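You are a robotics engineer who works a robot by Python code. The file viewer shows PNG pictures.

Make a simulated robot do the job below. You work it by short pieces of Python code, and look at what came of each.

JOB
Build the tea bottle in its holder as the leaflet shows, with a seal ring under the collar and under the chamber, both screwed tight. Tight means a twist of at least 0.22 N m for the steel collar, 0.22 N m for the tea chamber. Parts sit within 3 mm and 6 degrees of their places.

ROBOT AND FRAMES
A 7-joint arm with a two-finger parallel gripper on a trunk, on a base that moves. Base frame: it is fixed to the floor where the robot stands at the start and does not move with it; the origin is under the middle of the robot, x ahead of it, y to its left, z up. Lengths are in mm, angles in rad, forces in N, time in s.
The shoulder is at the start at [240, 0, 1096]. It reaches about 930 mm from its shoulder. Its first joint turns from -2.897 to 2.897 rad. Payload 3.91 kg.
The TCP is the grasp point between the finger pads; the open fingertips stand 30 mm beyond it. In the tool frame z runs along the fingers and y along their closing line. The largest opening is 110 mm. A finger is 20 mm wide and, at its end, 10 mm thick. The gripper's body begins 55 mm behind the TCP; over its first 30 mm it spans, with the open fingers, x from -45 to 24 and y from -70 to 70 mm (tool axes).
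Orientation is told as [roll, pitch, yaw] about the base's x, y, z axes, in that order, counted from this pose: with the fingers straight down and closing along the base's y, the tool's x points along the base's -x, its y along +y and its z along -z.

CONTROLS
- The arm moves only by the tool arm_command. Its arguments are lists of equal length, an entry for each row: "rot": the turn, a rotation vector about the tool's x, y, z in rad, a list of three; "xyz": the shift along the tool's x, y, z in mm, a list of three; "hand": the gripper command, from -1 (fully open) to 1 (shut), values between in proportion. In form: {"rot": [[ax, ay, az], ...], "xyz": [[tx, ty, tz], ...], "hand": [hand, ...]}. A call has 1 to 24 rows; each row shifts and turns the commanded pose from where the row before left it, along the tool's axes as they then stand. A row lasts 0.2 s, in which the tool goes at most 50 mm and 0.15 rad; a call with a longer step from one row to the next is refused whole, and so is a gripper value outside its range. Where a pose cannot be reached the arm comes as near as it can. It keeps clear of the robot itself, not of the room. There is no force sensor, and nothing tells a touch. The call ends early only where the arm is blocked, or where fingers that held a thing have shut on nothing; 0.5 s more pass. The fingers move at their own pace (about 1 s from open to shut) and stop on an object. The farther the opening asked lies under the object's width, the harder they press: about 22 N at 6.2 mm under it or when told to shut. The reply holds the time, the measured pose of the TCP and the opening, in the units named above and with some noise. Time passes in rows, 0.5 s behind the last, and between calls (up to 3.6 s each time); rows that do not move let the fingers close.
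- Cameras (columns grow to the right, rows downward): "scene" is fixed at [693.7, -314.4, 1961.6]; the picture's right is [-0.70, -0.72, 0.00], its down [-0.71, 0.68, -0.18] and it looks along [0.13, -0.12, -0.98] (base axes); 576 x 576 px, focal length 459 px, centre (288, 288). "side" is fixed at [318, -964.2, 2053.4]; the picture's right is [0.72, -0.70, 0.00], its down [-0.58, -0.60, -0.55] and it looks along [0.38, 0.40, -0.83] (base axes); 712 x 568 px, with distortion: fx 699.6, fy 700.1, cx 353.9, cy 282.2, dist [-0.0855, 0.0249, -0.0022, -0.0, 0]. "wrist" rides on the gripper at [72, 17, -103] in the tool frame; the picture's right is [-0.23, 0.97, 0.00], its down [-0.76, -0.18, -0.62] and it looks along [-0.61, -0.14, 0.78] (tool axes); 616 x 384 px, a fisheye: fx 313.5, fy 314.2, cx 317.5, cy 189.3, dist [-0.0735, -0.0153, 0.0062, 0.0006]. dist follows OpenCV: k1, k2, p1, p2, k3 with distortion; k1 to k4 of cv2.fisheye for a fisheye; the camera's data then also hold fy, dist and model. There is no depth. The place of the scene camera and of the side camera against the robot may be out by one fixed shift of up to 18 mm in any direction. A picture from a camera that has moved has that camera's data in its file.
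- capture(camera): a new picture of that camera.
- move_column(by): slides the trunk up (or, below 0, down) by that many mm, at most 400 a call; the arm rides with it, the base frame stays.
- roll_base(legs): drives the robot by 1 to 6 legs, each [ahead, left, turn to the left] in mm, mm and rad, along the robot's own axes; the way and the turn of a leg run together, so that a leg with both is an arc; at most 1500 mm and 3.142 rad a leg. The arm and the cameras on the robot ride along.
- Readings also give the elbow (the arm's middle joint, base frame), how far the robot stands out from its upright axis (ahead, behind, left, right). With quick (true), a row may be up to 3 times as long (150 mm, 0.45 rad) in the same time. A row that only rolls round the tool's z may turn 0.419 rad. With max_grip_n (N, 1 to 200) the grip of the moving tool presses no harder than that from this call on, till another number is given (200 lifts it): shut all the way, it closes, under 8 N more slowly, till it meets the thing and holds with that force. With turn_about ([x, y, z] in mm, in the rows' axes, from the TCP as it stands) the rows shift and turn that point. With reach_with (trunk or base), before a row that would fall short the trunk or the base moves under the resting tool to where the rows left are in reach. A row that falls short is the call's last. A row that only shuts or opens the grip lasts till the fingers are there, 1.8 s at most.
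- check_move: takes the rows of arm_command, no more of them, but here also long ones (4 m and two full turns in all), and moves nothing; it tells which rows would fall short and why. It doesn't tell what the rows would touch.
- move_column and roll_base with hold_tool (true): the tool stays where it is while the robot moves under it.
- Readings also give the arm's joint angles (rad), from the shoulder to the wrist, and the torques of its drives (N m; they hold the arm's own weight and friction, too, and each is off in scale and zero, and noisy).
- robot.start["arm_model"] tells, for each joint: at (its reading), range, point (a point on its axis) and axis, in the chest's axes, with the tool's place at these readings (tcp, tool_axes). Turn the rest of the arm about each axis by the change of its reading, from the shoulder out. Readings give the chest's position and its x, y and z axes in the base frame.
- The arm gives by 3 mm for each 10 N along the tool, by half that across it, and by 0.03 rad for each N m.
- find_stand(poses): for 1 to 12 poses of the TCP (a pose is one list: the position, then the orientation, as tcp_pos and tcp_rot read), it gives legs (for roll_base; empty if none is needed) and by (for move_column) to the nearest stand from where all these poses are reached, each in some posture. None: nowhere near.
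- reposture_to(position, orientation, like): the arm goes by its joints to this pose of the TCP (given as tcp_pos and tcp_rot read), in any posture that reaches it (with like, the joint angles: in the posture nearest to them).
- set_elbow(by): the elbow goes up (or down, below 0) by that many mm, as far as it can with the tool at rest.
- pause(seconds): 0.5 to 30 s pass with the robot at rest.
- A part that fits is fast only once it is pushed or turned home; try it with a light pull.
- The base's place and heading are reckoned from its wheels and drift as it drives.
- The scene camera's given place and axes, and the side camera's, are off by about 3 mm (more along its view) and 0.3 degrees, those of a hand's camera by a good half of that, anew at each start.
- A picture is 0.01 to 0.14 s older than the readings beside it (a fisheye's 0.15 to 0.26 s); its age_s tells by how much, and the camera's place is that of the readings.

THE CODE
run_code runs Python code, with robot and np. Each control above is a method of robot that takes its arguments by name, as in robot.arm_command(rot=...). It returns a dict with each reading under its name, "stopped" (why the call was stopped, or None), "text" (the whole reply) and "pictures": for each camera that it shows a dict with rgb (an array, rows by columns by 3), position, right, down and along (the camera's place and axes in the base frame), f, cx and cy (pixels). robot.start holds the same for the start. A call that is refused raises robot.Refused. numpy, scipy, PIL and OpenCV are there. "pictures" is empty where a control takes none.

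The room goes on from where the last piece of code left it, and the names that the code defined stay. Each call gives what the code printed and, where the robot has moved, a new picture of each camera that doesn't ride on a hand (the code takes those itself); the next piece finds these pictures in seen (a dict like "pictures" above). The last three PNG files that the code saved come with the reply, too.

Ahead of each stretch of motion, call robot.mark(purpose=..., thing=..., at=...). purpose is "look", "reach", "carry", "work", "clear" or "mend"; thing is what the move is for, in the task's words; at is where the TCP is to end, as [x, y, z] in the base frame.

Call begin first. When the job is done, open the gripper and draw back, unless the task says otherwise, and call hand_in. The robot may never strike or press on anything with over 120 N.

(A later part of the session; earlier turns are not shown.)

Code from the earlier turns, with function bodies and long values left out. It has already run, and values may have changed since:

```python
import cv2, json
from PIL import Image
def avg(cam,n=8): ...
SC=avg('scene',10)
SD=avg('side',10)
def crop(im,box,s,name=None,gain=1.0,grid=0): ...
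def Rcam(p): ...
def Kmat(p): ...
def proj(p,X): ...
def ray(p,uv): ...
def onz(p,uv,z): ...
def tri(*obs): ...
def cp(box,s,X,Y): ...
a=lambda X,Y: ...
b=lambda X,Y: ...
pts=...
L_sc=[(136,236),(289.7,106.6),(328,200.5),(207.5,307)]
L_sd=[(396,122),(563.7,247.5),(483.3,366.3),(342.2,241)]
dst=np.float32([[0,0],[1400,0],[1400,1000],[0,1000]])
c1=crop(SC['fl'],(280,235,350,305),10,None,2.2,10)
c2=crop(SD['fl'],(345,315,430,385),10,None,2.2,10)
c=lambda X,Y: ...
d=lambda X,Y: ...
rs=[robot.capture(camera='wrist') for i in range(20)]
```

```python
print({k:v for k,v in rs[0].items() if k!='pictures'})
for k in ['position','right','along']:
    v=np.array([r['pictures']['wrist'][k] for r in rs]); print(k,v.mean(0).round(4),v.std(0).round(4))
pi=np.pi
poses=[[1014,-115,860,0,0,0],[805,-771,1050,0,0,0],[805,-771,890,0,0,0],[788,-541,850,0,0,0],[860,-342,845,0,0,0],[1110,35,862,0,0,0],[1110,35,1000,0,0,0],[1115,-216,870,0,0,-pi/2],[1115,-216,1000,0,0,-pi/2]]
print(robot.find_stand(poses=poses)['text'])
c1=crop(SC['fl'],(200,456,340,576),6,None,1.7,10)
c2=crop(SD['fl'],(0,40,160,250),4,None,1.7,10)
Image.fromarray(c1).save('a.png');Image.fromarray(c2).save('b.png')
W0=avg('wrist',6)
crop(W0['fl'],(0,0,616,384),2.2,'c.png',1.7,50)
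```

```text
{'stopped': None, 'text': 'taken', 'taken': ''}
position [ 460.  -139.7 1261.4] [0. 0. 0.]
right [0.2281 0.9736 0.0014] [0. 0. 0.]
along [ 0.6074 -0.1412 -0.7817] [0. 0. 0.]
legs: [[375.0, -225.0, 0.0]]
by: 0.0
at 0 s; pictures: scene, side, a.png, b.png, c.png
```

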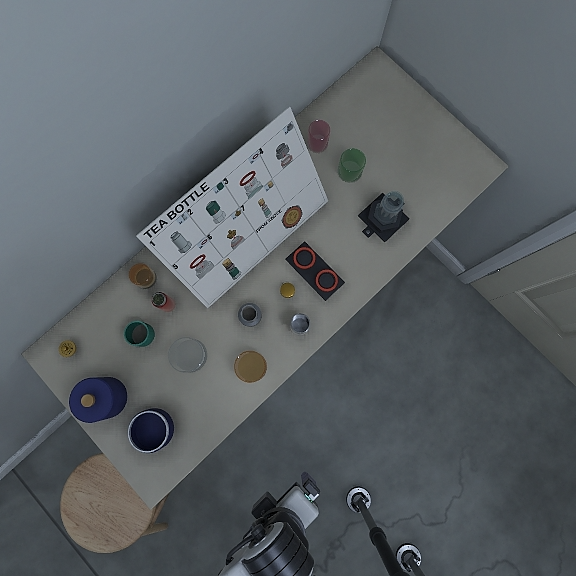

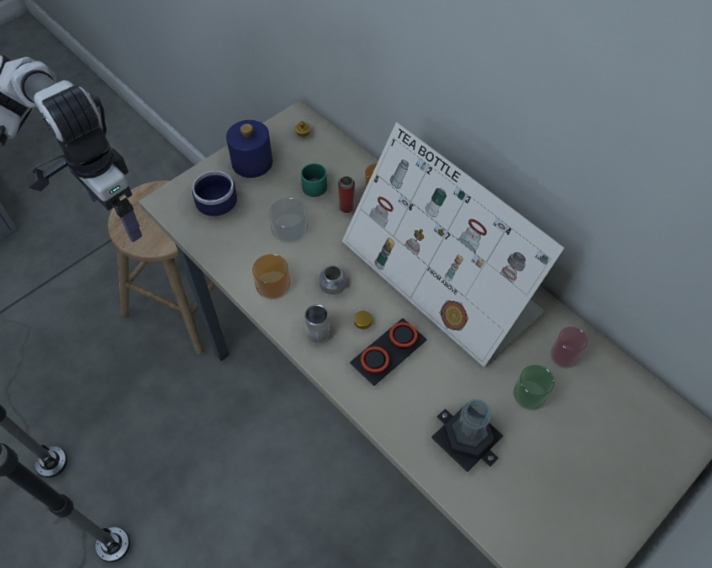

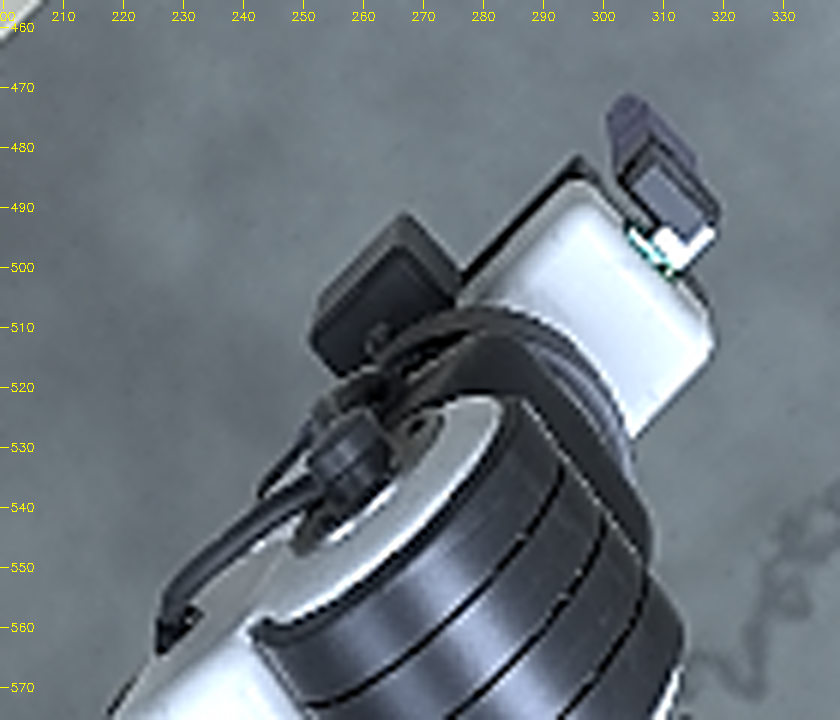

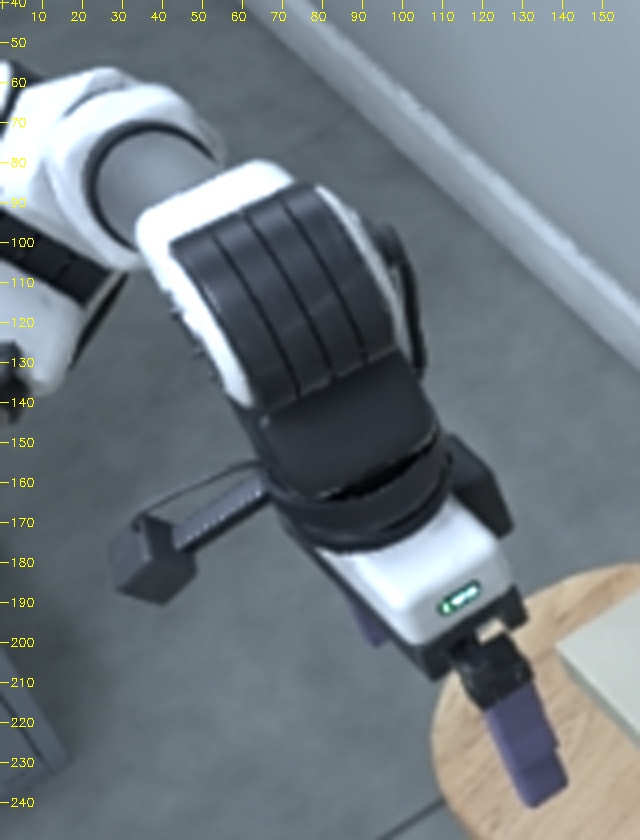

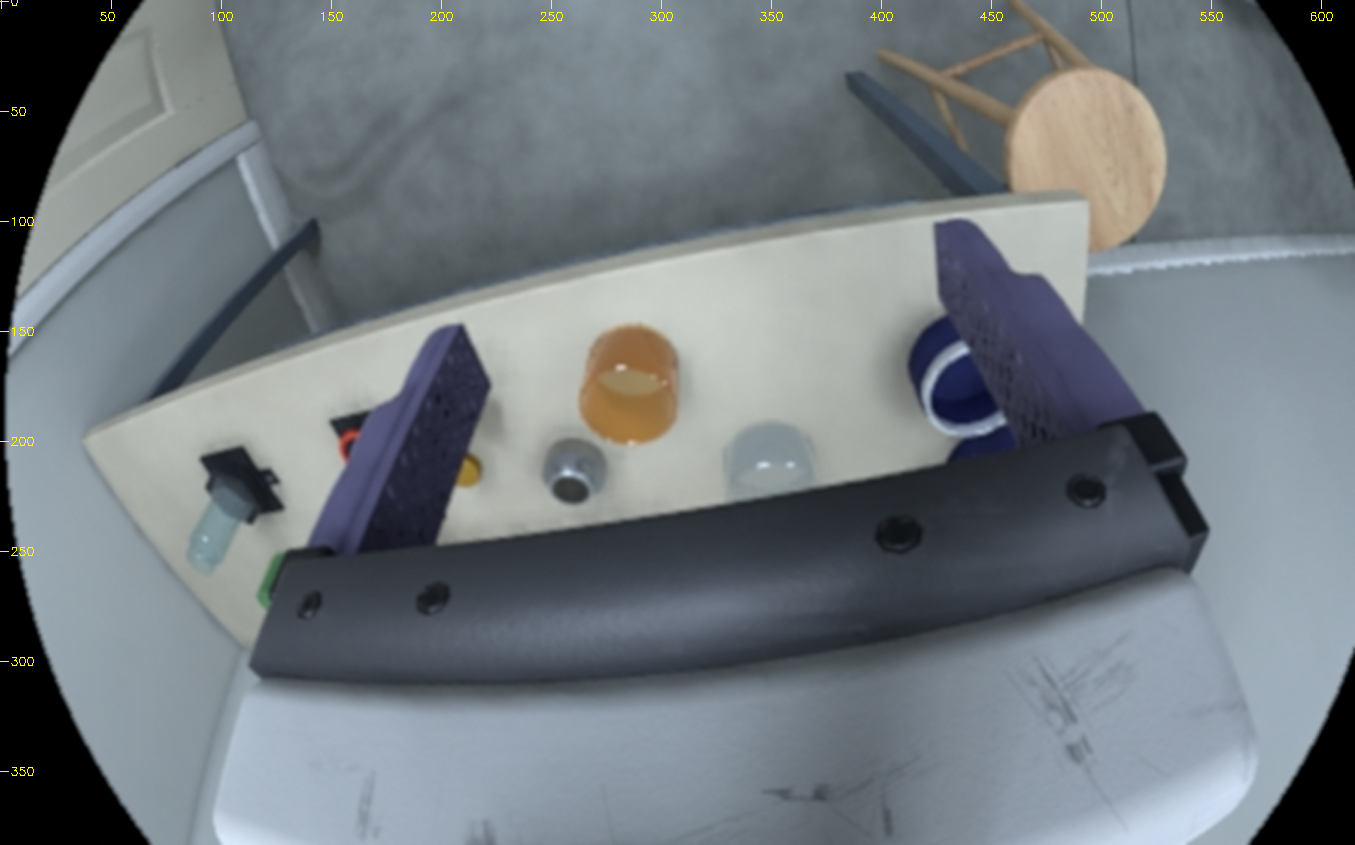

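```python
from scipy.spatial.transform import Rotation as Rot
from scipy.optimize import least_squares
R0=np.diag([-1.,1,-1])
def Rof(rpy): return Rot.from_euler('xyz',rpy).as_matrix()@R0
def rpyof(R): return Rot.from_matrix(R@R0).as_euler('xyz')
LOG=[]
def show(r):
    LOG.append(r)
    print({k:r[k] for k in ['time','stopped','tcp_pos','tcp_rot','grip_width','joint angles','joint torques','elbow','chest position'] if k in r})
w=lambda X,Y:cp((0,0),2.2,X,Y)
print('wrist view of collar top',onz(W0,w(570,488),844.6),'corner',onz(W0,w(1088,201),811),onz(W0,w(84,440),811))
robot.mark(purpose='reach',thing='green sleeve',at=[1014,-115,865])
r=robot.roll_base(legs=[[320,-290,0]])
print(r['text']);LOG.append(r)
W1=avg('wrist',6)
crop(W1['fl'],(0,0,616,384),2.2,'c.png',1.7,50)
```

```text
wrist view of collar top [[ 834.19043108 -340.70544333  844.6       ]] corner [[669.26284125 125.23039952 811.        ]] [[  651.13588157 -1076.05495137   811.        ]]
time: 3.2
tcp_pos: [855.1, -451.2, 1158.5]
tcp_rot: [-0.001, -0.001, 0.001]
grip_width: 109.7
joint angles: [-0.6, 1.829, 0.93, 2.077, 0.997, 1.962, 1.463]
joint torques: [0.48, 13.8, -5.86, -0.28, -0.1, -0.16, -0.14]
elbow: [860.1, -123.3, 1210.4]
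trunk travel left (down, up): [-611.0, 71.0]
robot x, y, heading: [320.5, -295.2, -0.001]
stands out: [617.0, 340.0, 340.0, 340.0]
chest position: [462.0, -294.1, 1095.4]
chest axes: [[1.0, -0.0002, -0.0001], [0.0002, 1.0, 0.0003], [0.0001, -0.0003, 1.0]]
at 3 s; pictures: scene, side, c.png
```

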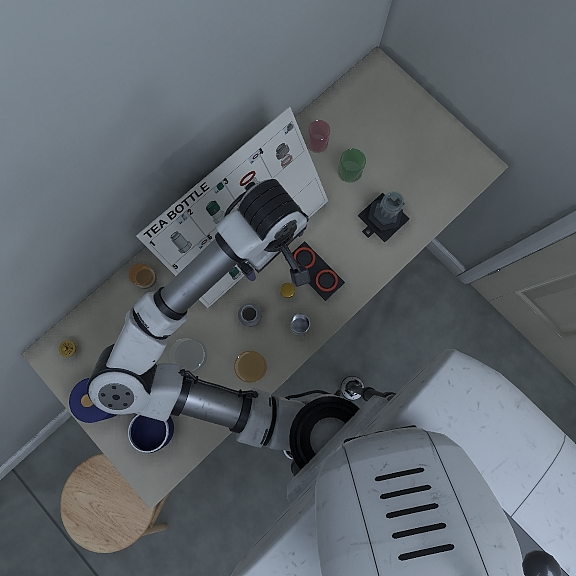

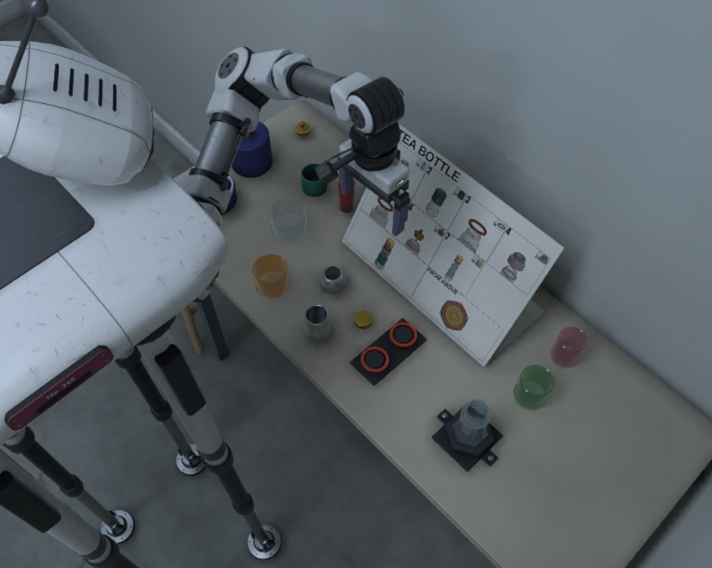

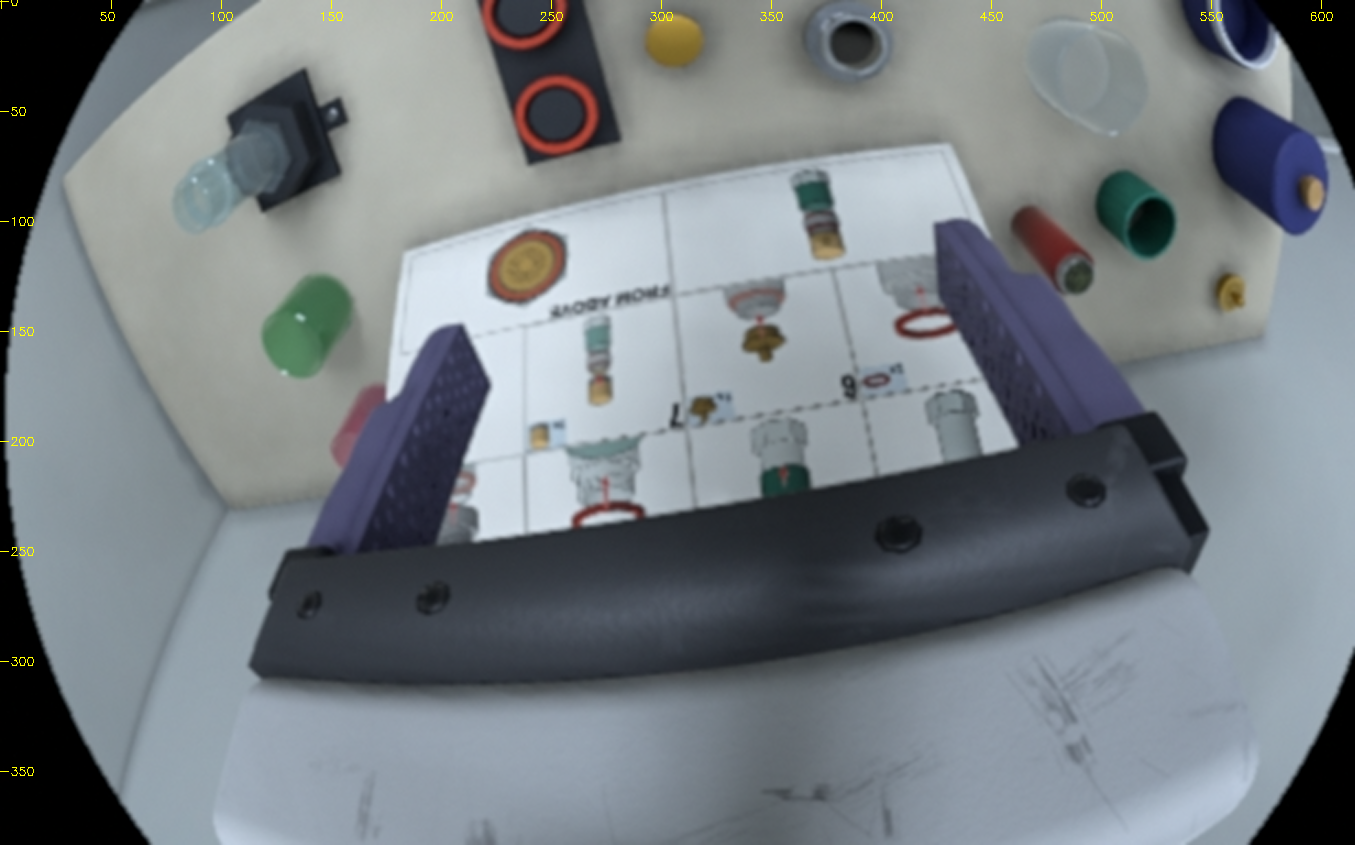

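```python
print({k:W1[k] for k in ['position','right','down','along']})
SC1=avg('scene',6);SD1=avg('side',6)
crop(W1['fl'],(70,0,330,125),5,'a.png',1.7,20)
crop(W1['fl'],(350,0,610,165),5,'b.png',1.7,20)
crop(SD1['fl'],(305,70,425,245),6,'c.png',1.9,10)
```

```text
{'position': array([ 782.8, -432.8, 1260.7]), 'right': array([ 0.2286,  0.9735, -0.0016]), 'down': array([ 0.761 , -0.1777,  0.6239]), 'along': array([ 0.6071, -0.1438, -0.7816])}
at 3 s; pictures: a.png, b.png, c.png
```

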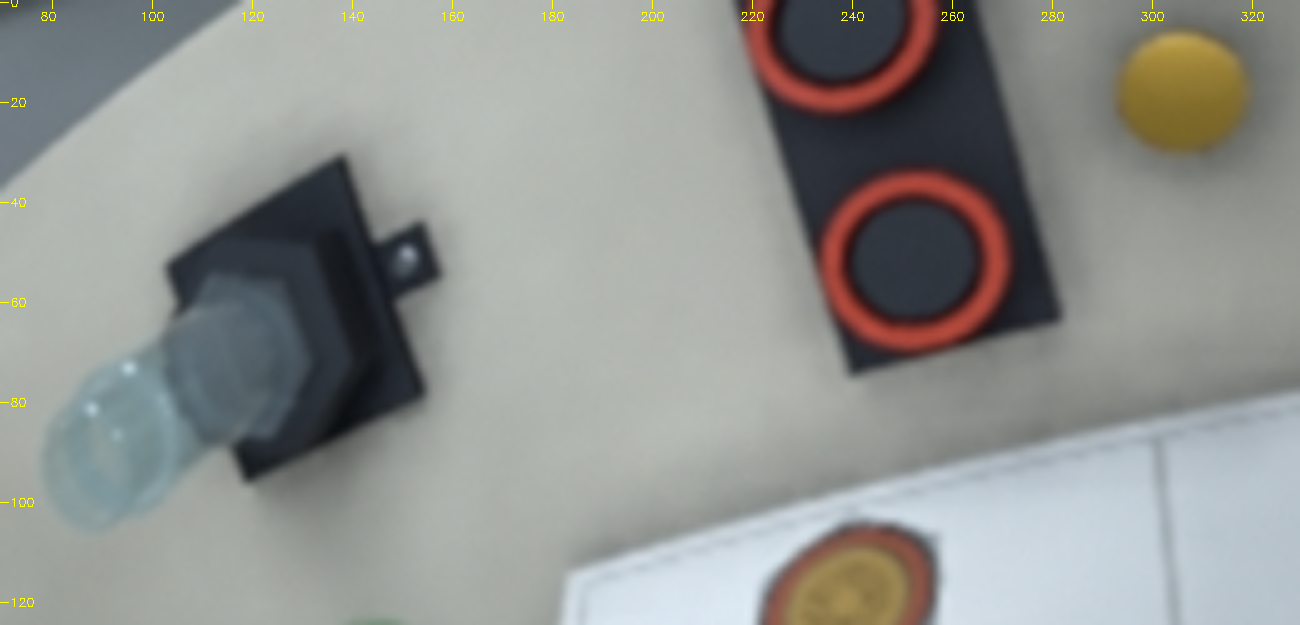

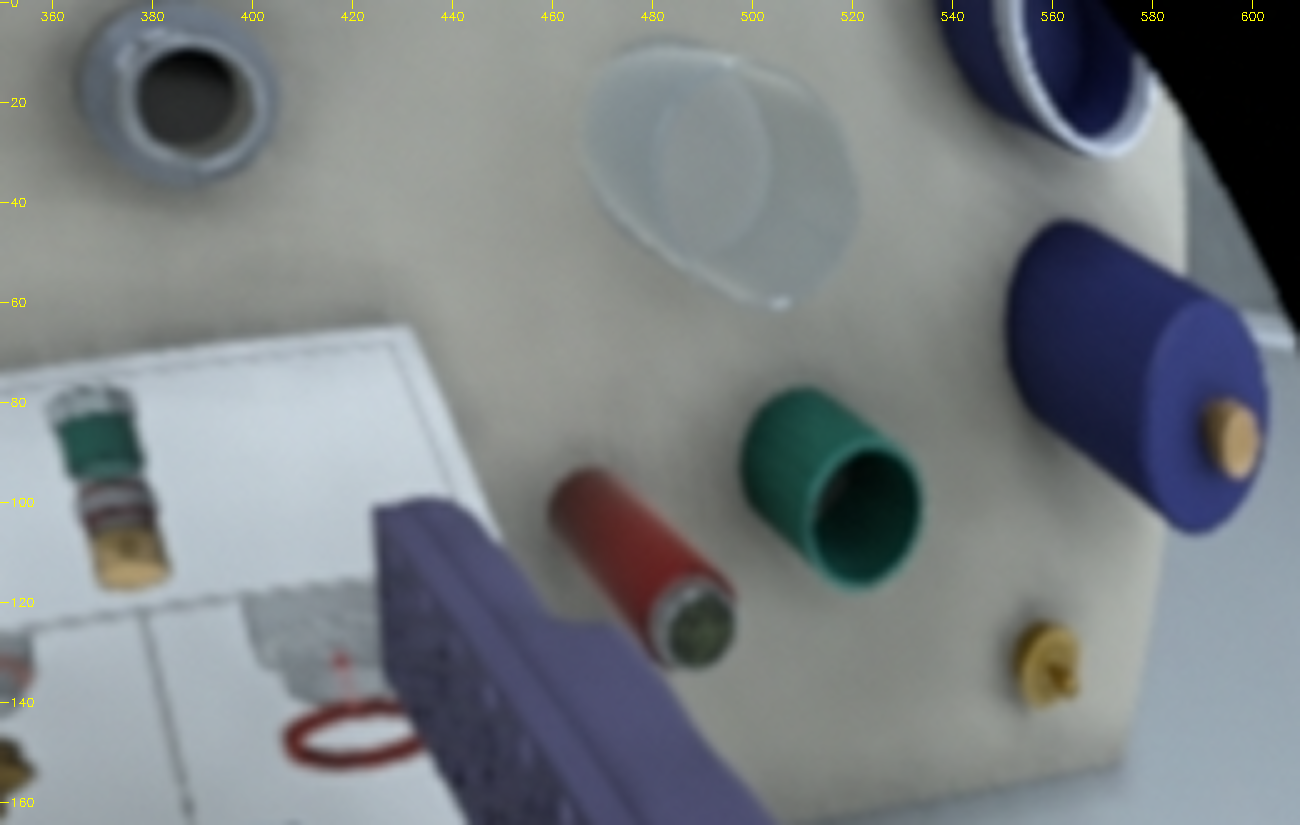

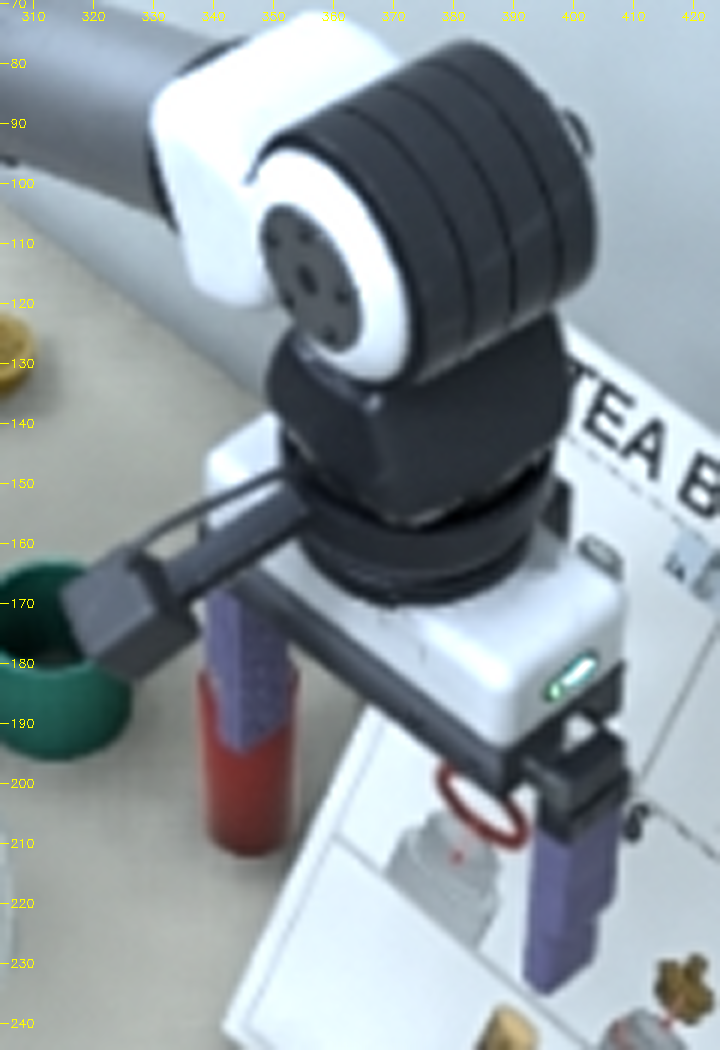

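```python
wa=lambda X,Y:cp((70,0),5,X,Y); wb=lambda X,Y:cp((350,0),5,X,Y)
V={'SC':SC,'SD':SD,'W1':W1}
OBS=[]
for k,(u,v) in pts.items():
    if k in('orange top','clear top','steelcup top'): continue
    OBS+= [(k,'SC',u,0.4),(k,'SD',v,0.4)]
OBS+=[('leaf br','SC',L_sc[2],0.6),('leaf br','SD',L_sd[2],0.6),('leaf tl','SC',L_sc[0],0.6),('leaf tl','SD',L_sd[0],0.6),('leaf tr','SC',L_sc[1],0.6),('leaf tr','SD',L_sd[1],0.6)]
OBS+=[('pl1','SC',c(476,806),.4),('pl1','SD',d(130,763),.4),('pl2','SC',c(775,522),.4),('pl2','SD',d(345,970),.4),('screw','SC',c(277,684),.4),('screw','SD',d(208,632),.4),('pl3','SC',c(152,487),.4),('pl4','SC',c(452,211),.4),('pl4','SD',d(559,754),.4),('btop','SC',c(596,282),.5),('btop','SD',d(408,595),.5)]
OBS+=[('pl1','W1',wa(344,154),.8),('pl2','W1',wa(164,265),.8),('pl3','W1',wa(425,395),.8),('pl4','W1',wa(246,483),.8),('screw','W1',wa(404,260),.6),('ringA','W1',wa(914,261),.5),('tray1','W1',wa(1062,320),.7),('tray4','W1',wa(850,377),.7),('goldcap','W1',wa(1182,92),.6),('leaf br','W1',wa(569,573),.7),
('leaf bl','W1',wb(410,325),.7),('collar top','W1',wb(194,100),.6),('sleeve top','W1',wb(865,513),.6),('redtop','W1',wb(698,628),.7),('strainer','W1',wb(1051,667),.8),('knob','W1',wb(1069,684),.9),('blueknob','W1',wb(1241,442),.9)]
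def adj(p,x):
    q=dict(p); R=Rot.from_rotvec(x[3:6]).as_matrix()
    q['position']=np.array(p['position'])+x[:3]
    for k in('right','down','along'): q[k]=R@np.array(p[k])
    return q
def mount(p,m):
    Rc=Rcam(p).T
    return adj(p,np.r_[Rc@m[:3],Rc@m[3:]])
def BA(verbose=True):
    global PT,VA,MNT
    names=sorted({o[0] for o in OBS}); vs=list(V)
    X0=np.array([tri(*[(V[o[1]],o[2]) for o in OBS if o[0]==n])[0] for n in names])
    def unpack(x):
        sh=x[:3]; m=x[3:9]; cams={}
        for i,v in enumerate(vs):
            e=x[9+6*i:15+6*i]
            cams[v]=adj(V[v],e+np.r_[sh,0,0,0]) if v in('SC','SD') else adj(mount(V[v],m),e)
        return sh,m,cams,x[9+6*len(vs):].reshape(-1,3)
    byv={v:[o for o in OBS if o[1]==v] for v in vs}
    def f(x):
        sh,m,cams,X=unpack(x); r=[sh/12,m[:3]/1.7,m[3:]/0.003]
        for i,v in enumerate(vs):
            e=x[9+6*i:15+6*i]
            r+= [e[:3]/3.5,e[3:]/0.006] if v in('SC','SD') else [e[:3]/0.7,e[3:]/0.002]
            oo=byv[v]
            if oo: r.append(((proj(cams[v],X[[names.index(o[0]) for o in oo]])-np.array([o[2] for o in oo]))/np.array([o[3] for o in oo])[:,None]).ravel())
        return np.concatenate(r)
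    x0=np.r_[np.zeros(9+6*len(vs)),X0.ravel()]
    s=least_squares(f,x0,x_scale='jac')
    sh,MNT,VA,X=unpack(s.x); PT=dict(zip(names,X))
    sd=np.sqrt(np.diag(np.linalg.inv(s.jac.T@s.jac)))[9+6*len(vs):].reshape(-1,3)
    if verbose:
        print('cost',s.cost,'shift',sh.round(1),'mount',MNT.round(4))
        for i,v in enumerate(vs): print(v,s.x[9+6*i:15+6*i].round(4))
        for n,e in zip(names,sd): print(n,PT[n].round(1),e.round(1),[(o[1],tuple((proj(VA[o[1]],PT[n])[0]-o[2]).round(1).tolist())) for o in OBS if o[0]==n and np.abs(proj(VA[o[1]],PT[n])[0]-o[2]).max()>0.7])
np.set_printoptions(suppress=True,linewidth=160)
BA()
# finger tips
tcp=np.array(r['tcp_pos'])
tips=np.array([[sx*10,sy*y,30] for sy in(-1,1) for y in (55,65) for sx in(-1,1)])
Xt=tcp+tips@R0.T
def overlay(p,cam,box,s,curves,name=None,gain=1.7,dots=None):
    im=crop(p['fl'] if 'fl' in p else p['rgb'],box,s,None,gain,20)
    cols=[(255,255,0),(0,255,255),(255,0,255),(0,255,0),(255,128,0),(255,255,255)]
    for i,Xc in enumerate(curves):
        uv=(proj(cam,Xc)-np.array(box[:2])+0.5)*s-0.5
        for u in uv: cv2.circle(im,(int(round(u[0]*4)),int(round(u[1]*4))),4 if dots is None else dots*4,cols[i%6],-1,cv2.LINE_AA,2)
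    if name: Image.fromarray(im).save(name)
    return im
overlay(SD1,VA['SD'],(325,160,425,245),8,[Xt],'a.png',dots=3)
overlay(W1,VA['W1'],(160,80,480,200),4,[Xt],'b.png',dots=3)
```

```text
cost 8.341760486376279 shift [-6.8 -6.7 -6.9] mount [ 0.1613  0.1667 -0.0456 -0.0008  0.0003  0.0011]
SC [-0.9386  0.1785 -1.2966  0.0009  0.0031 -0.002 ]
SD [ 0.3615 -0.7462  0.7057 -0.0036  0.0014  0.0028]
W1 [ 0.0231  0.0227  0.0236  0.0003 -0.0004 -0.0003]
blueknob [949.4  44.  903.8] [3.4 5.5 5.5] []
btop [ 795.9 -779.2  926.7] [2.8 3.8 4. ] []
collar top [ 851.4 -348.8  829.8] [2.5 2.5 4.7] []
goldcap [ 830.9 -461.   802.7] [2.5 2.5 4.7] []
knob [1102.1   30.6  826.2] [4.9 5.9 7. ] []
leaf bl [ 940.2 -284.6  796.3] [3.  2.9 5.5] [('W1', (-0.8, 0.4))]
leaf br [ 927.6 -705.8  799.1] [3.  3.5 4.9] []
leaf tl [1091.1 -287.5 1056.1] [3.9 2.9 4.1] []
leaf tr [1078.8 -709.9 1059.1] [3.6 3.6 3.6] []
pl1 [ 746.6 -732.5  794.7] [2.7 3.5 4.7] []
pl2 [ 744.2 -824.6  798.4] [2.8 4.1 4.8] []
pl3 [ 845.3 -732.7  798.2] [2.9 4.8 8.4] []
pl4 [ 843.8 -825.6  799.3] [2.8 4.1 4.8] []
redtop [1016.9 -217.5  882.1] [3.5 3.2 4.8] []
ringA [ 859.2 -548.7  813.3] [2.5 2.6 4.5] []
ringB [ 778.2 -548.3  814.7] [2.6 2.7 4.6] []
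screw [ 795.4 -720.6  798.3] [2.6 3.5 4.6] []
sleeve top [1006.5 -119.9  838.4] [3.6 4.1 5.6] []
strainer [1104.5   32.9  806.9] [5.  6.  7.2] []
tray1 [ 894.3 -515.   795. ] [2.7 2.6 4.8] []
tray2 [ 744.6 -513.   796. ] [2.6 2.7 4.8] []
tray3 [ 743.8 -581.6  795.8] [2.6 2.8 4.8] []
tray4 [ 893.3 -583.7  796.7] [2.7 2.8 4.7] []
at 3 s; pictures: a.png, b.png
```

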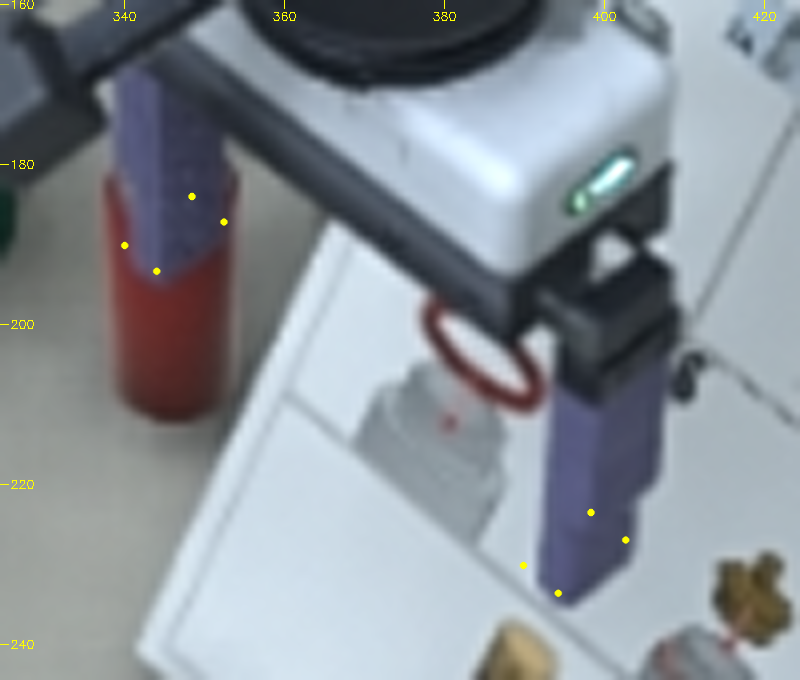

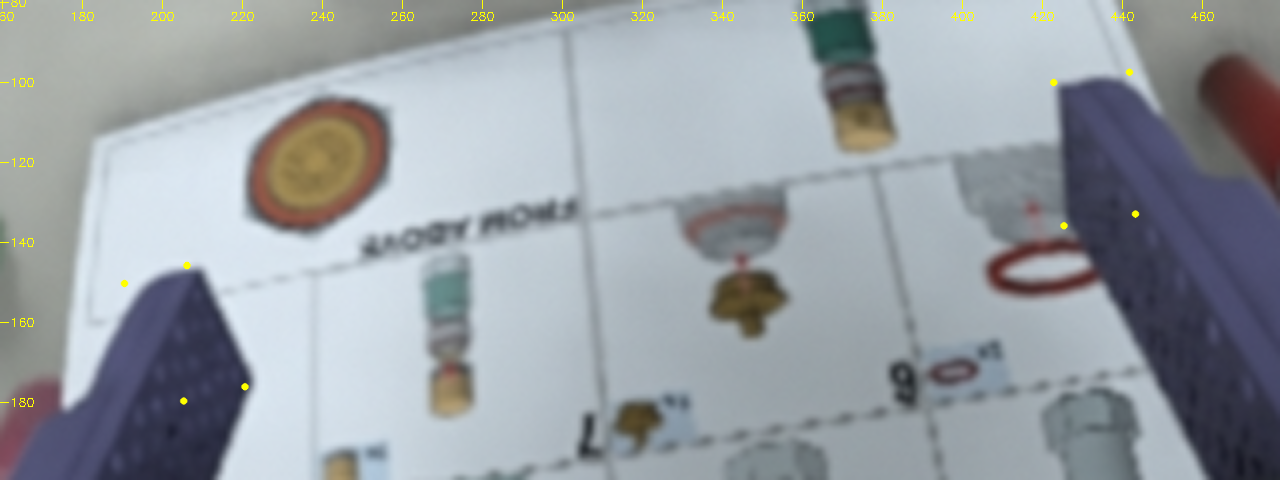

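```python
AM=robot.start['arm_model']
def FK(q):
    R=np.eye(3);t=np.zeros(3);ptsj=[]
    for i in range(7):
        ax=np.array(AM['axis'][i]);ax=ax/np.linalg.norm(ax);p=np.array(AM['point'][i])
        ptsj.append(R@p+t)
        Ri=Rot.from_rotvec(ax*(q[i]-AM['at'][i])).as_matrix()
        t=t+R@(p-Ri@p);R=R@Ri
    return R@np.array(AM['tcp'])+t,R@np.array(AM['tool_axes']).T,np.array(ptsj)
class S: pass
S.p=np.array([855.0,-450.5,1158.2]);S.yaw=0.0;S.open=110.;S.tilt=np.zeros(2)
def Ry(yaw,tilt=(0,0)): return Rot.from_rotvec([tilt[0],tilt[1],0]).as_matrix()@Rof([0,0,yaw])
def hand(o): return float(np.clip(1-o/55,-1,1))
def plan(vias,v=45,blend=40,acc=15,w=0.145,vend=None):
    """vias: list of (x,y,z,yaw,opening); blended path, eased; gives states per row"""
    Q=np.array([np.r_[S.p,S.yaw,S.open]]+[list(q) for q in vias],float)
    L=lambda dq: np.maximum(np.linalg.norm(dq[...,:3],axis=-1),np.abs(dq[...,3])*v/w)
    dense=[Q[0]]
    for i in range(1,len(Q)-1):
        l0=L(Q[i]-Q[i-1]);l1=L(Q[i+1]-Q[i]);bl=blend[i-1] if hasattr(blend,'__len__') else blend
        A=Q[i]+(Q[i-1]-Q[i])*min(bl/l0,0.5);B=Q[i]+(Q[i+1]-Q[i])*min(bl/l1,0.5)
        for t in np.linspace(0,1,30): dense.append((1-t)**2*A+2*t*(1-t)*Q[i]+t*t*B)
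    dense.append(Q[-1]);dense=np.array(dense)
    s=np.r_[0,np.cumsum(L(np.diff(dense,axis=0))+1e-9)]
    n=1
    while True:
        st=np.minimum(v,np.minimum((np.arange(n)+1)*acc,(np.arange(n)[::-1]+0.7)*acc))
        if st.sum()>=s[-1]: break
        n+=1
    ss=np.cumsum(st)/st.sum()*s[-1]
    return np.array([np.interp(ss,s,dense[:,k]) for k in range(5)]).T
def rows(states,tilt=None):
    p=S.p.copy();R=Ry(S.yaw,S.tilt);rot=[];xyz=[];h=[]
    tl=S.tilt if tilt is None else np.array(tilt)
    for i,q in enumerate(states):
        Rn=Ry(q[3],S.tilt+(tl-S.tilt)*(i+1)/len(states))
        xyz.append((R.T@(q[:3]-p)).tolist());rot.append(Rot.from_matrix(R.T@Rn).as_rotvec().tolist());h.append(hand(q[4]))
        p=q[:3];R=Rn
    return dict(rot=np.round(rot,7).tolist(),xyz=np.round(xyz,4).tolist(),hand=h)
def rep(r):
    LOG.append(r); r['cmd']=np.r_[S.p,S.yaw]
    pf,Rf,_=FK(r['joint angles']);Rc=Ry(S.yaw,S.tilt)
    er=Rot.from_matrix(Rof(r['tcp_rot'])@Rc.T).as_rotvec()
    print('t',r['time'],'stop',r['stopped'],'cmd',S.p.round(1),round(S.yaw,3),'| err',(np.array(r['tcp_pos'])-S.p).round(1),er.round(3),'| grip',r['grip_width'])
    print('   q',r['joint angles'],'tau',r['joint torques'],'elbow',r['elbow'],'trunk',r['trunk travel left (down, up)'],'cmd-FK',(S.p-pf).round(1),'FKrot',Rot.from_matrix(Rf@Rc.T).as_rotvec().round(4))
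def run(states,tilt=None,**kw):
    states=np.atleast_2d(np.array(states,float)); assert len(states)<=24,len(states)
    r=robot.arm_command(**rows(states,tilt),**kw)
    q=states[-1];S.p=q[:3].copy();S.yaw=q[3];S.open=q[4]
    if tilt is not None:S.tilt=np.array(tilt)
    rep(r)
    if r['stopped']: print(r['text'])
    return r
def chk(states): 
    t=robot.check_move(**rows(states))['text'];print(len(states),'rows:',t);return t
st=plan([(1000,-135,1010,0,110),(1006,-120,950,0,110)],blend=60)
chk(st)
```

```text
12 rows: every row is in reach
at 3 s; pictures: scene, side
```

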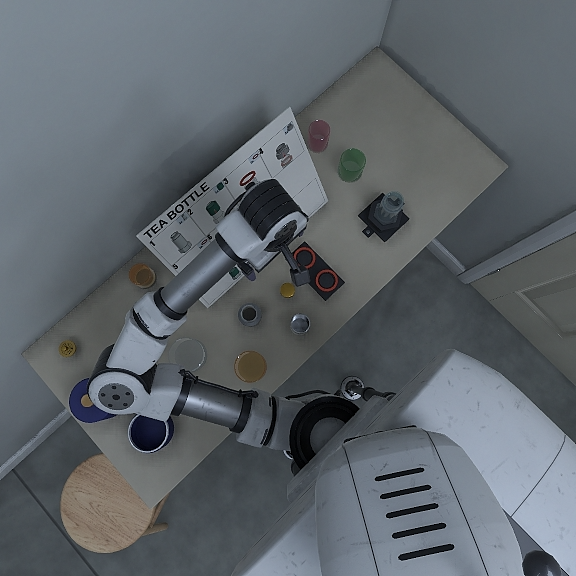

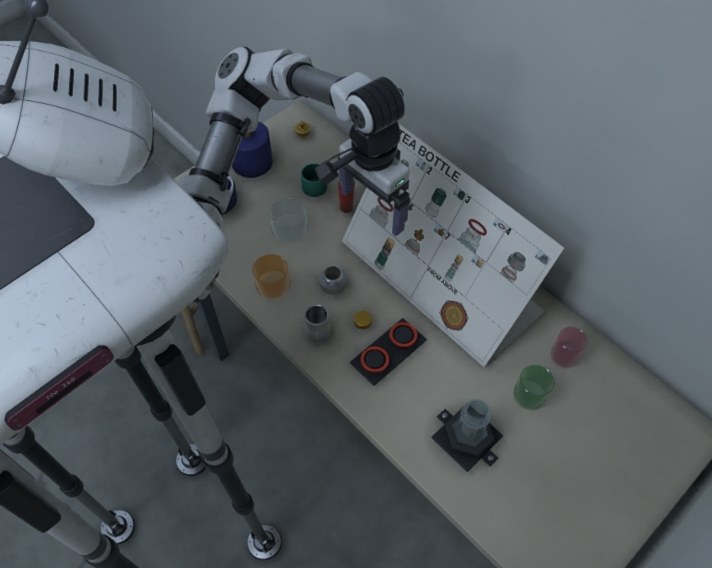

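```python
robot.mark(purpose='reach',thing='green sleeve',at=[1006,-120,850])
r=run(st)
W2=avg('wrist',6)
print(W2['position'])
crop(W2['fl'],(0,0,616,290),2.4,'c.png',1.7,50)
```

```text
t 6.0 stop None cmd [1006. -120.  950.] 0.0 | err [ 1.1 -0.8 -0.1] [-0.001 -0.001 -0.001] | grip 109.7
   q [-1.318, 1.635, 1.47, 1.883, 1.478, 1.648, 2.569] tau [-0.32, 16.95, -7.8, 1.77, 0.01, -0.22, -0.16] elbow [687.1, 40.0, 1122.3] trunk [-611.0, 71.0] cmd-FK [ 461.9 -294.4 1097.8] FKrot [0.0003 0.0013 0.0009]
[ 935.2 -104.2 1052.3]
at 6 s; pictures: scene, side, c.png
```

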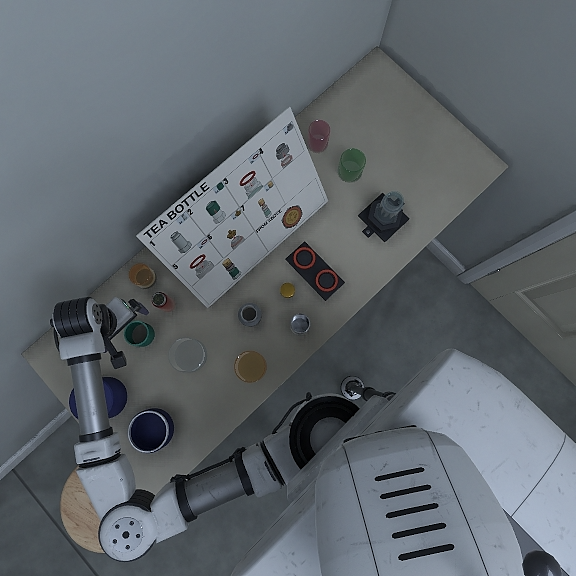

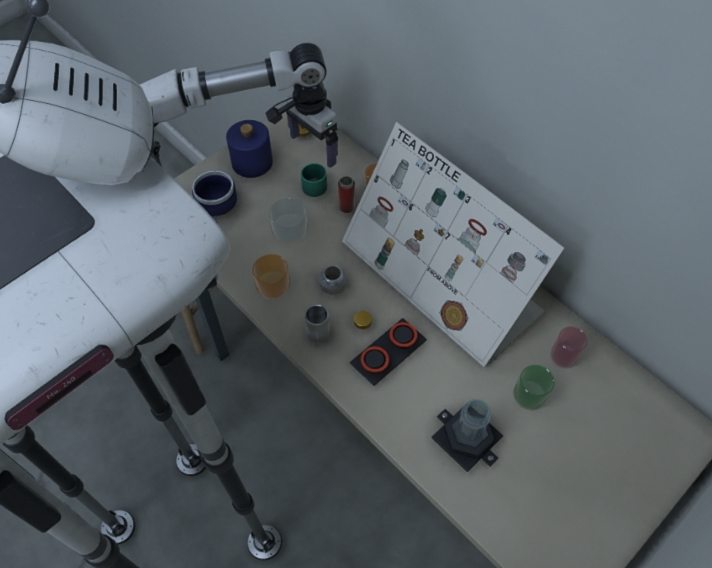

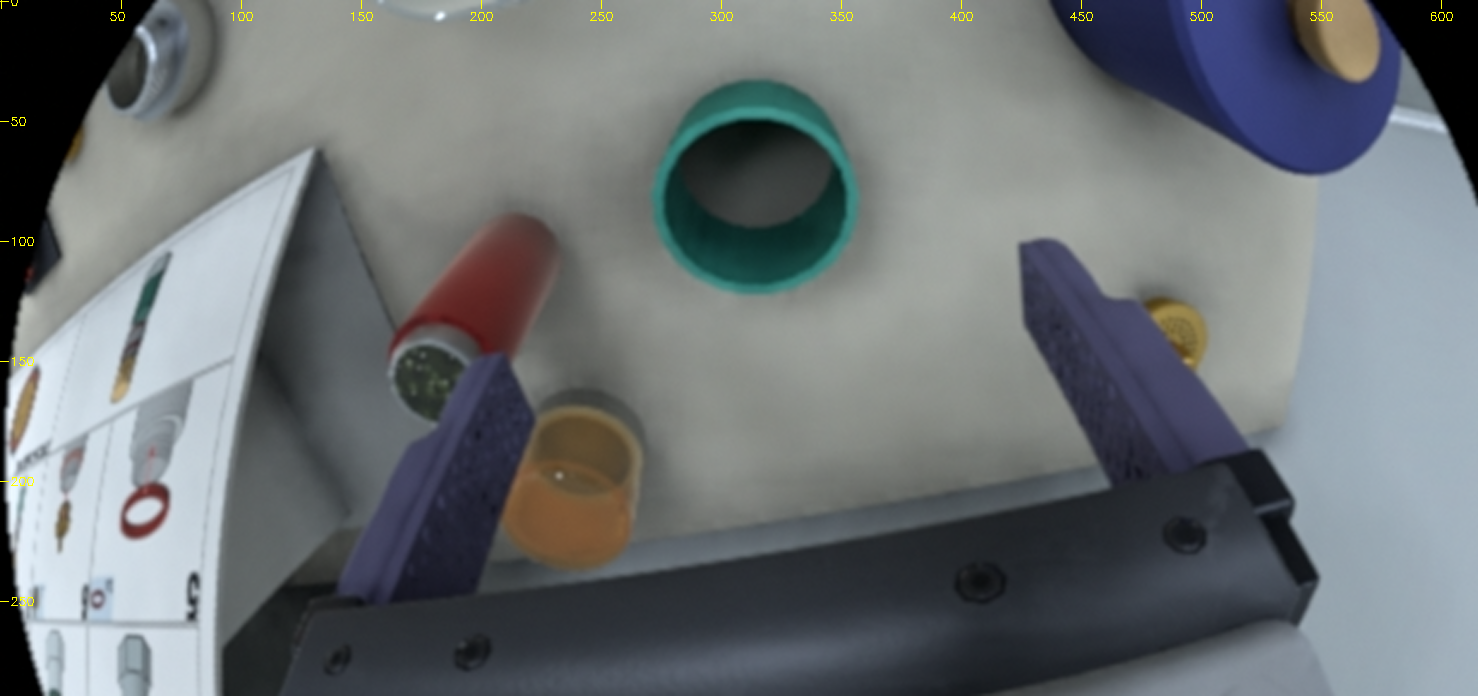

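```python
from scipy.ndimage import map_coordinates, gaussian_filter
def circ(c,r,a=None,n=72):
    a=np.linspace(0,2*pi,n,endpoint=False) if a is None else np.asarray(a)
    return np.array(c)+r*np.c_[np.cos(a),np.sin(a),0*a]
def ang(a0,a1,n=40): return np.radians(np.linspace(a0,a1,n))
def edges(p,cam,c,r,a=None,k=3,ch=None,pol=0,minm=0.8):
    a=np.linspace(0,2*pi,72,endpoint=False) if a is None else a
    u=proj(cam,circ(c,r,a));t=proj(cam,circ(c,r,a+0.01))-u;t/=np.linalg.norm(t,axis=1,keepdims=True)
    n=np.c_[t[:,1],-t[:,0]];o=proj(cam,circ(c,r+1,a))-u;n*=np.sign((n*o).sum(1))[:,None]
    ds=np.arange(-k-0.5,k+0.51,0.1);out=[]
    im=p['fl']; chans=[im[...,i] for i in range(3)] if ch is None else [im@np.array(ch,float)]
    Pq=u[:,None,None,:]+n[:,None,None,:]*ds[None,:,None,None]+t[:,None,None,:]*np.array([-.7,0,.7])[None,None,:,None]
    pr=np.array([map_coordinates(cc,[Pq[...,1],Pq[...,0]],order=3,mode='nearest').mean(2) for cc in chans])
    g=pr[:,:,10:]-pr[:,:,:-10];dd=ds[5:-5]
    m=np.sqrt((g**2).sum(0)) if pol==0 else pol*g.sum(0)
    for i in range(len(a)):
        j=m[i].argmax()
        if 0<j<len(dd)-1 and m[i,j]>minm and 1<u[i,1]<im.shape[0]-2: out.append(u[i]+n[i]*dd[j])
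    return np.array(out).reshape(-1,2)
def cres(cam,uv,c,r):
    X=onz(cam,uv,c[2]);dv=X[:,:2]-np.array(c[:2]);a=np.arctan2(dv[:,1],dv[:,0])
    u=proj(cam,circ(c,r,a));t=proj(cam,circ(c,r,a+0.002))-u;t/=np.linalg.norm(t,axis=1,keepdims=True)
    return ((uv-u)*np.c_[t[:,1],-t[:,0]]).sum(1)
def fitc(p,cam,c,r,a=None,k=3,ch=None,pol=0,free='xyr',it=3):
    x=np.r_[c,r].astype(float);idx=['xyzr'.index(s) for s in free]
    for i in range(it):
        uv=edges(p,cam,x[:3],x[3],a,k if i==0 else min(k,2),ch,pol)
        def f(y):
            z=x.copy();z[idx]=y;return cres(cam,uv,z[:3],z[3])
        s=least_squares(f,x[idx],loss='soft_l1',f_scale=0.3);x[idx]=s.x
    print('  fit',x.round(2),'n',len(uv),'rms',np.sqrt((s.fun**2).mean()).round(2))
    return x,uv
w2=lambda X,Y:cp((0,0),2.4,X,Y)
V['W2']=W2; cam=mount(W2,MNT)
c0=onz(cam,w2(756,200),838)[0];print(c0)
xi,_=fitc(W2,cam,c0,26,pol=1,ch=[0,1,0])
xo,_=fitc(W2,cam,c0,29,a=ang(-100,80),pol=-1,ch=[-1,1,0])
xb,_=fitc(W2,cam,[xo[0],xo[1],792],xo[3],a=ang(125,210),pol=-1,ch=[-1,1,0],free='z',k=5)
xb2,_=fitc(W2,cam,[xi[0],xi[1],792],xi[3],a=ang(-60,40),pol=1,ch=[-1,1,0],free='z',k=5)
OBS+=[('sleeve top','W2',proj(cam,(xi[:3]+xo[:3])/2)[0],0.3),('leaf bl','W2',w2(314,148),1.0),('redtop','W2',w2(434,381),1.5)]
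BA()
```

```text
[1006.79271909 -122.77616073  838.        ]
  fit [1007.92 -123.44  838.     27.41] n 72 rms 0.15
  fit [1007.72 -123.39  838.     30.86] n 40 rms 0.13
  fit [1007.72 -123.39  788.88   30.86] n 40 rms 0.18
  fit [1007.92 -123.44  787.09   27.41] n 40 rms 0.28
cost 9.143439745650323 shift [ -4.5  -5.4 -11.3] mount [ 0.123   0.1897 -0.135  -0.0018  0.0002  0.002 ]
SC [-0.966  -0.4866 -1.2702 -0.0003  0.0034 -0.0035]
SD [ 0.5828  0.0299  0.3092 -0.0026  0.001   0.0017]
W1 [ 0.2202 -0.1091  0.1566  0.0001 -0.0013 -0.0007]
W2 [-0.2049  0.1274 -0.1181  0.0003  0.0004  0.    ]
blueknob [949.6  40.1 907.3] [2.5 2.8 3.9] []
btop [ 796.5 -777.6  928.3] [2.7 3.  3.5] []
collar top [ 852.1 -349.6  832.7] [2.2 2.3 3.4] []
goldcap [ 831.7 -461.1  805.5] [2.2 2.4 3.4] []
knob [1100.9   26.2  830.9] [3.  3.1 4.6] []
leaf bl [ 940.2 -286.1  800. ] [2.1 2.3 2.6] [('W1', (-0.8, 0.3))]
leaf br [ 927.5 -704.6  801.9] [2.6 3.  3.6] []
leaf tl [1090.6 -288.8 1057.6] [2.9 2.5 3.8] []
leaf tr [1078.3 -708.9 1059.8] [3.1 3.  3.5] []
pl1 [ 747.5 -731.   797.4] [2.5 3.  3.3] []
pl2 [ 744.9 -822.6  801. ] [2.6 3.2 3.4] []
pl3 [ 845.7 -731.3  800.9] [2.7 4.4 7.7] []
pl4 [ 844.  -823.8  802. ] [2.7 3.2 3.4] []
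redtop [1016.6 -219.4  885.3] [2.2 2.2 2.5] []
ringA [ 859.7 -548.3  816. ] [2.3 2.5 3.2] []
ringB [ 779.2 -547.9  817.3] [2.4 2.6 3.4] []
screw [ 796.  -719.2  801. ] [2.5 2.9 3.2] []
sleeve top [1006.1 -122.8  842.6] [2.2 2.  3.2] []
strainer [1103.3   28.5  811.8] [3.1 3.1 4.7] []
tray1 [ 894.6 -514.9  797.9] [2.3 2.5 3.4] []
tray2 [ 745.8 -512.7  798.8] [2.3 2.6 3.5] []
tray3 [ 745.  -580.9  798.5] [2.4 2.7 3.5] []
tray4 [ 893.5 -583.2  799.5] [2.4 2.6 3.3] []
at 6 s; pictures: none, as the robot has not moved
```

```python
r=run(plan([(1005.5,-122.2,852.5,0,80)]))
W3=avg('wrist',6);V['W3']=W3
cam=mount(W3,MNT);print(W3['position'])
xi,_=fitc(W3,cam,PT['sleeve top'],26.8,a=np.r_[ang(-50,50,20),ang(130,230,20)],pol=1,ch=[0,1,0],k=6)
xi,_=fitc(W3,cam,xi[:3],xi[3],pol=1,ch=[0,1,0],k=2)
xo,_=fitc(W3,cam,xi[:3],30.2,a=ang(-100,80),pol=-1,ch=[-1,1,0])
overlay(W3,cam,(120,0,520,260),3,[circ(xi[:3],xi[3]),circ(xo[:3],xo[3])],'c.png')
OBS+=[('sleeve top','W3',proj(cam,xi[:3])[0],0.4)]
BA()
```

```text
t 7.8 stop None cmd [1005.5 -122.2  852.5] 0.0 | err [ 1.  -1.7  0.9] [-0.001  0.001 -0.001] | grip 79.2
   q [-1.318, 1.524, 1.637, 1.894, 1.635, 1.524, 2.562] tau [0.31, 17.86, -7.77, 2.61, -0.11, -0.11, -0.15] elbow [686.1, 44.7, 1078.5] trunk [-611.0, 71.0] cmd-FK [ 461.7 -294.1 1096.2] FKrot [-0.0004  0.0016  0.0006]
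[ 934.2 -104.4  955.6]
  fit [1009.07 -122.37  842.6    28.47] n 4 rms 0.57
  fit [1008.8  -122.98  842.6    28.22] n 14 rms 0.91
Traceback (most recent call last):
  File "code12", line 30, in f
    z=x.copy();z[idx]=y;return cres(cam,uv,z[:3],z[3])
                               ~~~~^^^^^^^^^^^^^^^^^^^
  File "code12", line 22, in cres
    X=onz(cam,uv,c[2]);dv=X[:,:2]-np.array(c[:2]);a=np.arctan2(dv[:,1],dv[:,0])
  File "code3", line 26, in onz
    d=ray(p,uv); o=np.array(p['position'],float)
  File "code3", line 20, in ray
    if m=='fisheye': n=cv2.fisheye.undistortPoints(uv,Kmat(p),np.array(p['dist'],float)).reshape(-1,2)
                       ^^^^^^^^^^^^^^^^^^^^^^^^^^^^^^^^^^^^^^^^^^^^^^^^^^^^^^^^^^^^^^^^^^^^^^^^^
AttributeError: 'NoneType' object has no attribute 'reshape'
at 8 s; pictures: scene, side
```

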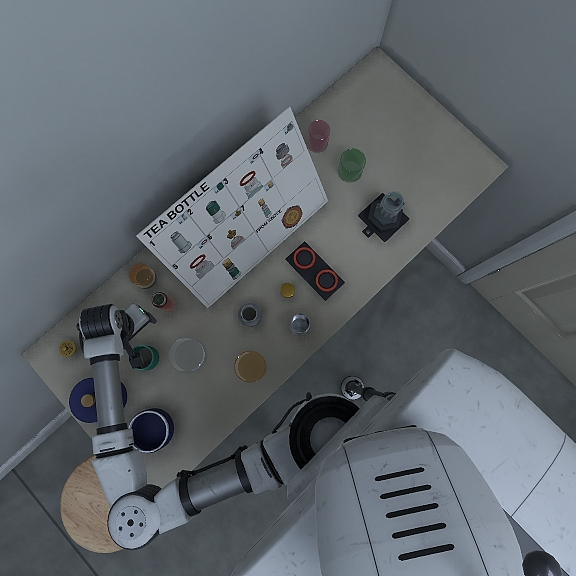

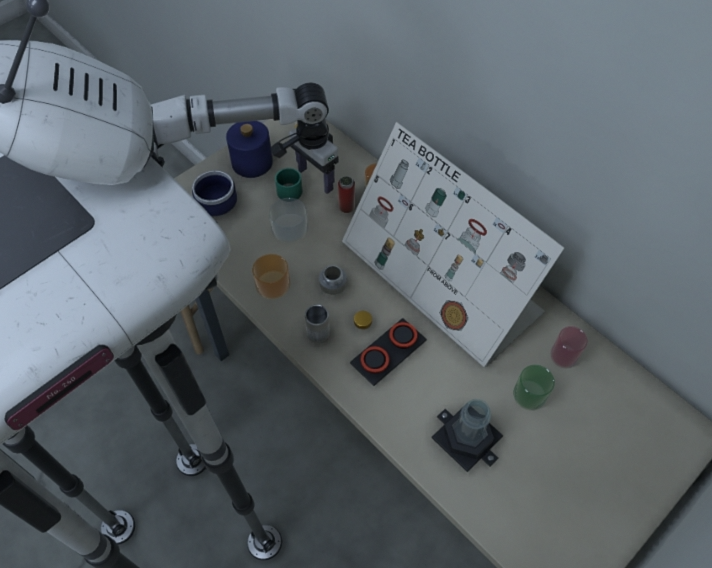

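```python
SC3=avg('scene',6);SD3=avg('side',6)
crop(W3['fl'],(0,0,616,290),2.4,'c.png',1.7,50)
c1=crop(SC3['fl'],(100,280,220,400),6,None,1.7,10)
c2=crop(SD3['fl'],(250,130,370,250),6,None,1.7,10)
Image.fromarray(np.hstack([c1,c2])).save('a.png')
d1=np.clip(np.abs(SC3['fl']-SC['fl'])*4,0,255).astype(np.uint8);d2=np.clip(np.abs(SD3['fl']-SD['fl'])*4,0,255).astype(np.uint8)
Image.fromarray(np.hstack([d1[:568],d2])).save('b.png')
```

```text
at 8 s; pictures: c.png, a.png, b.png
```

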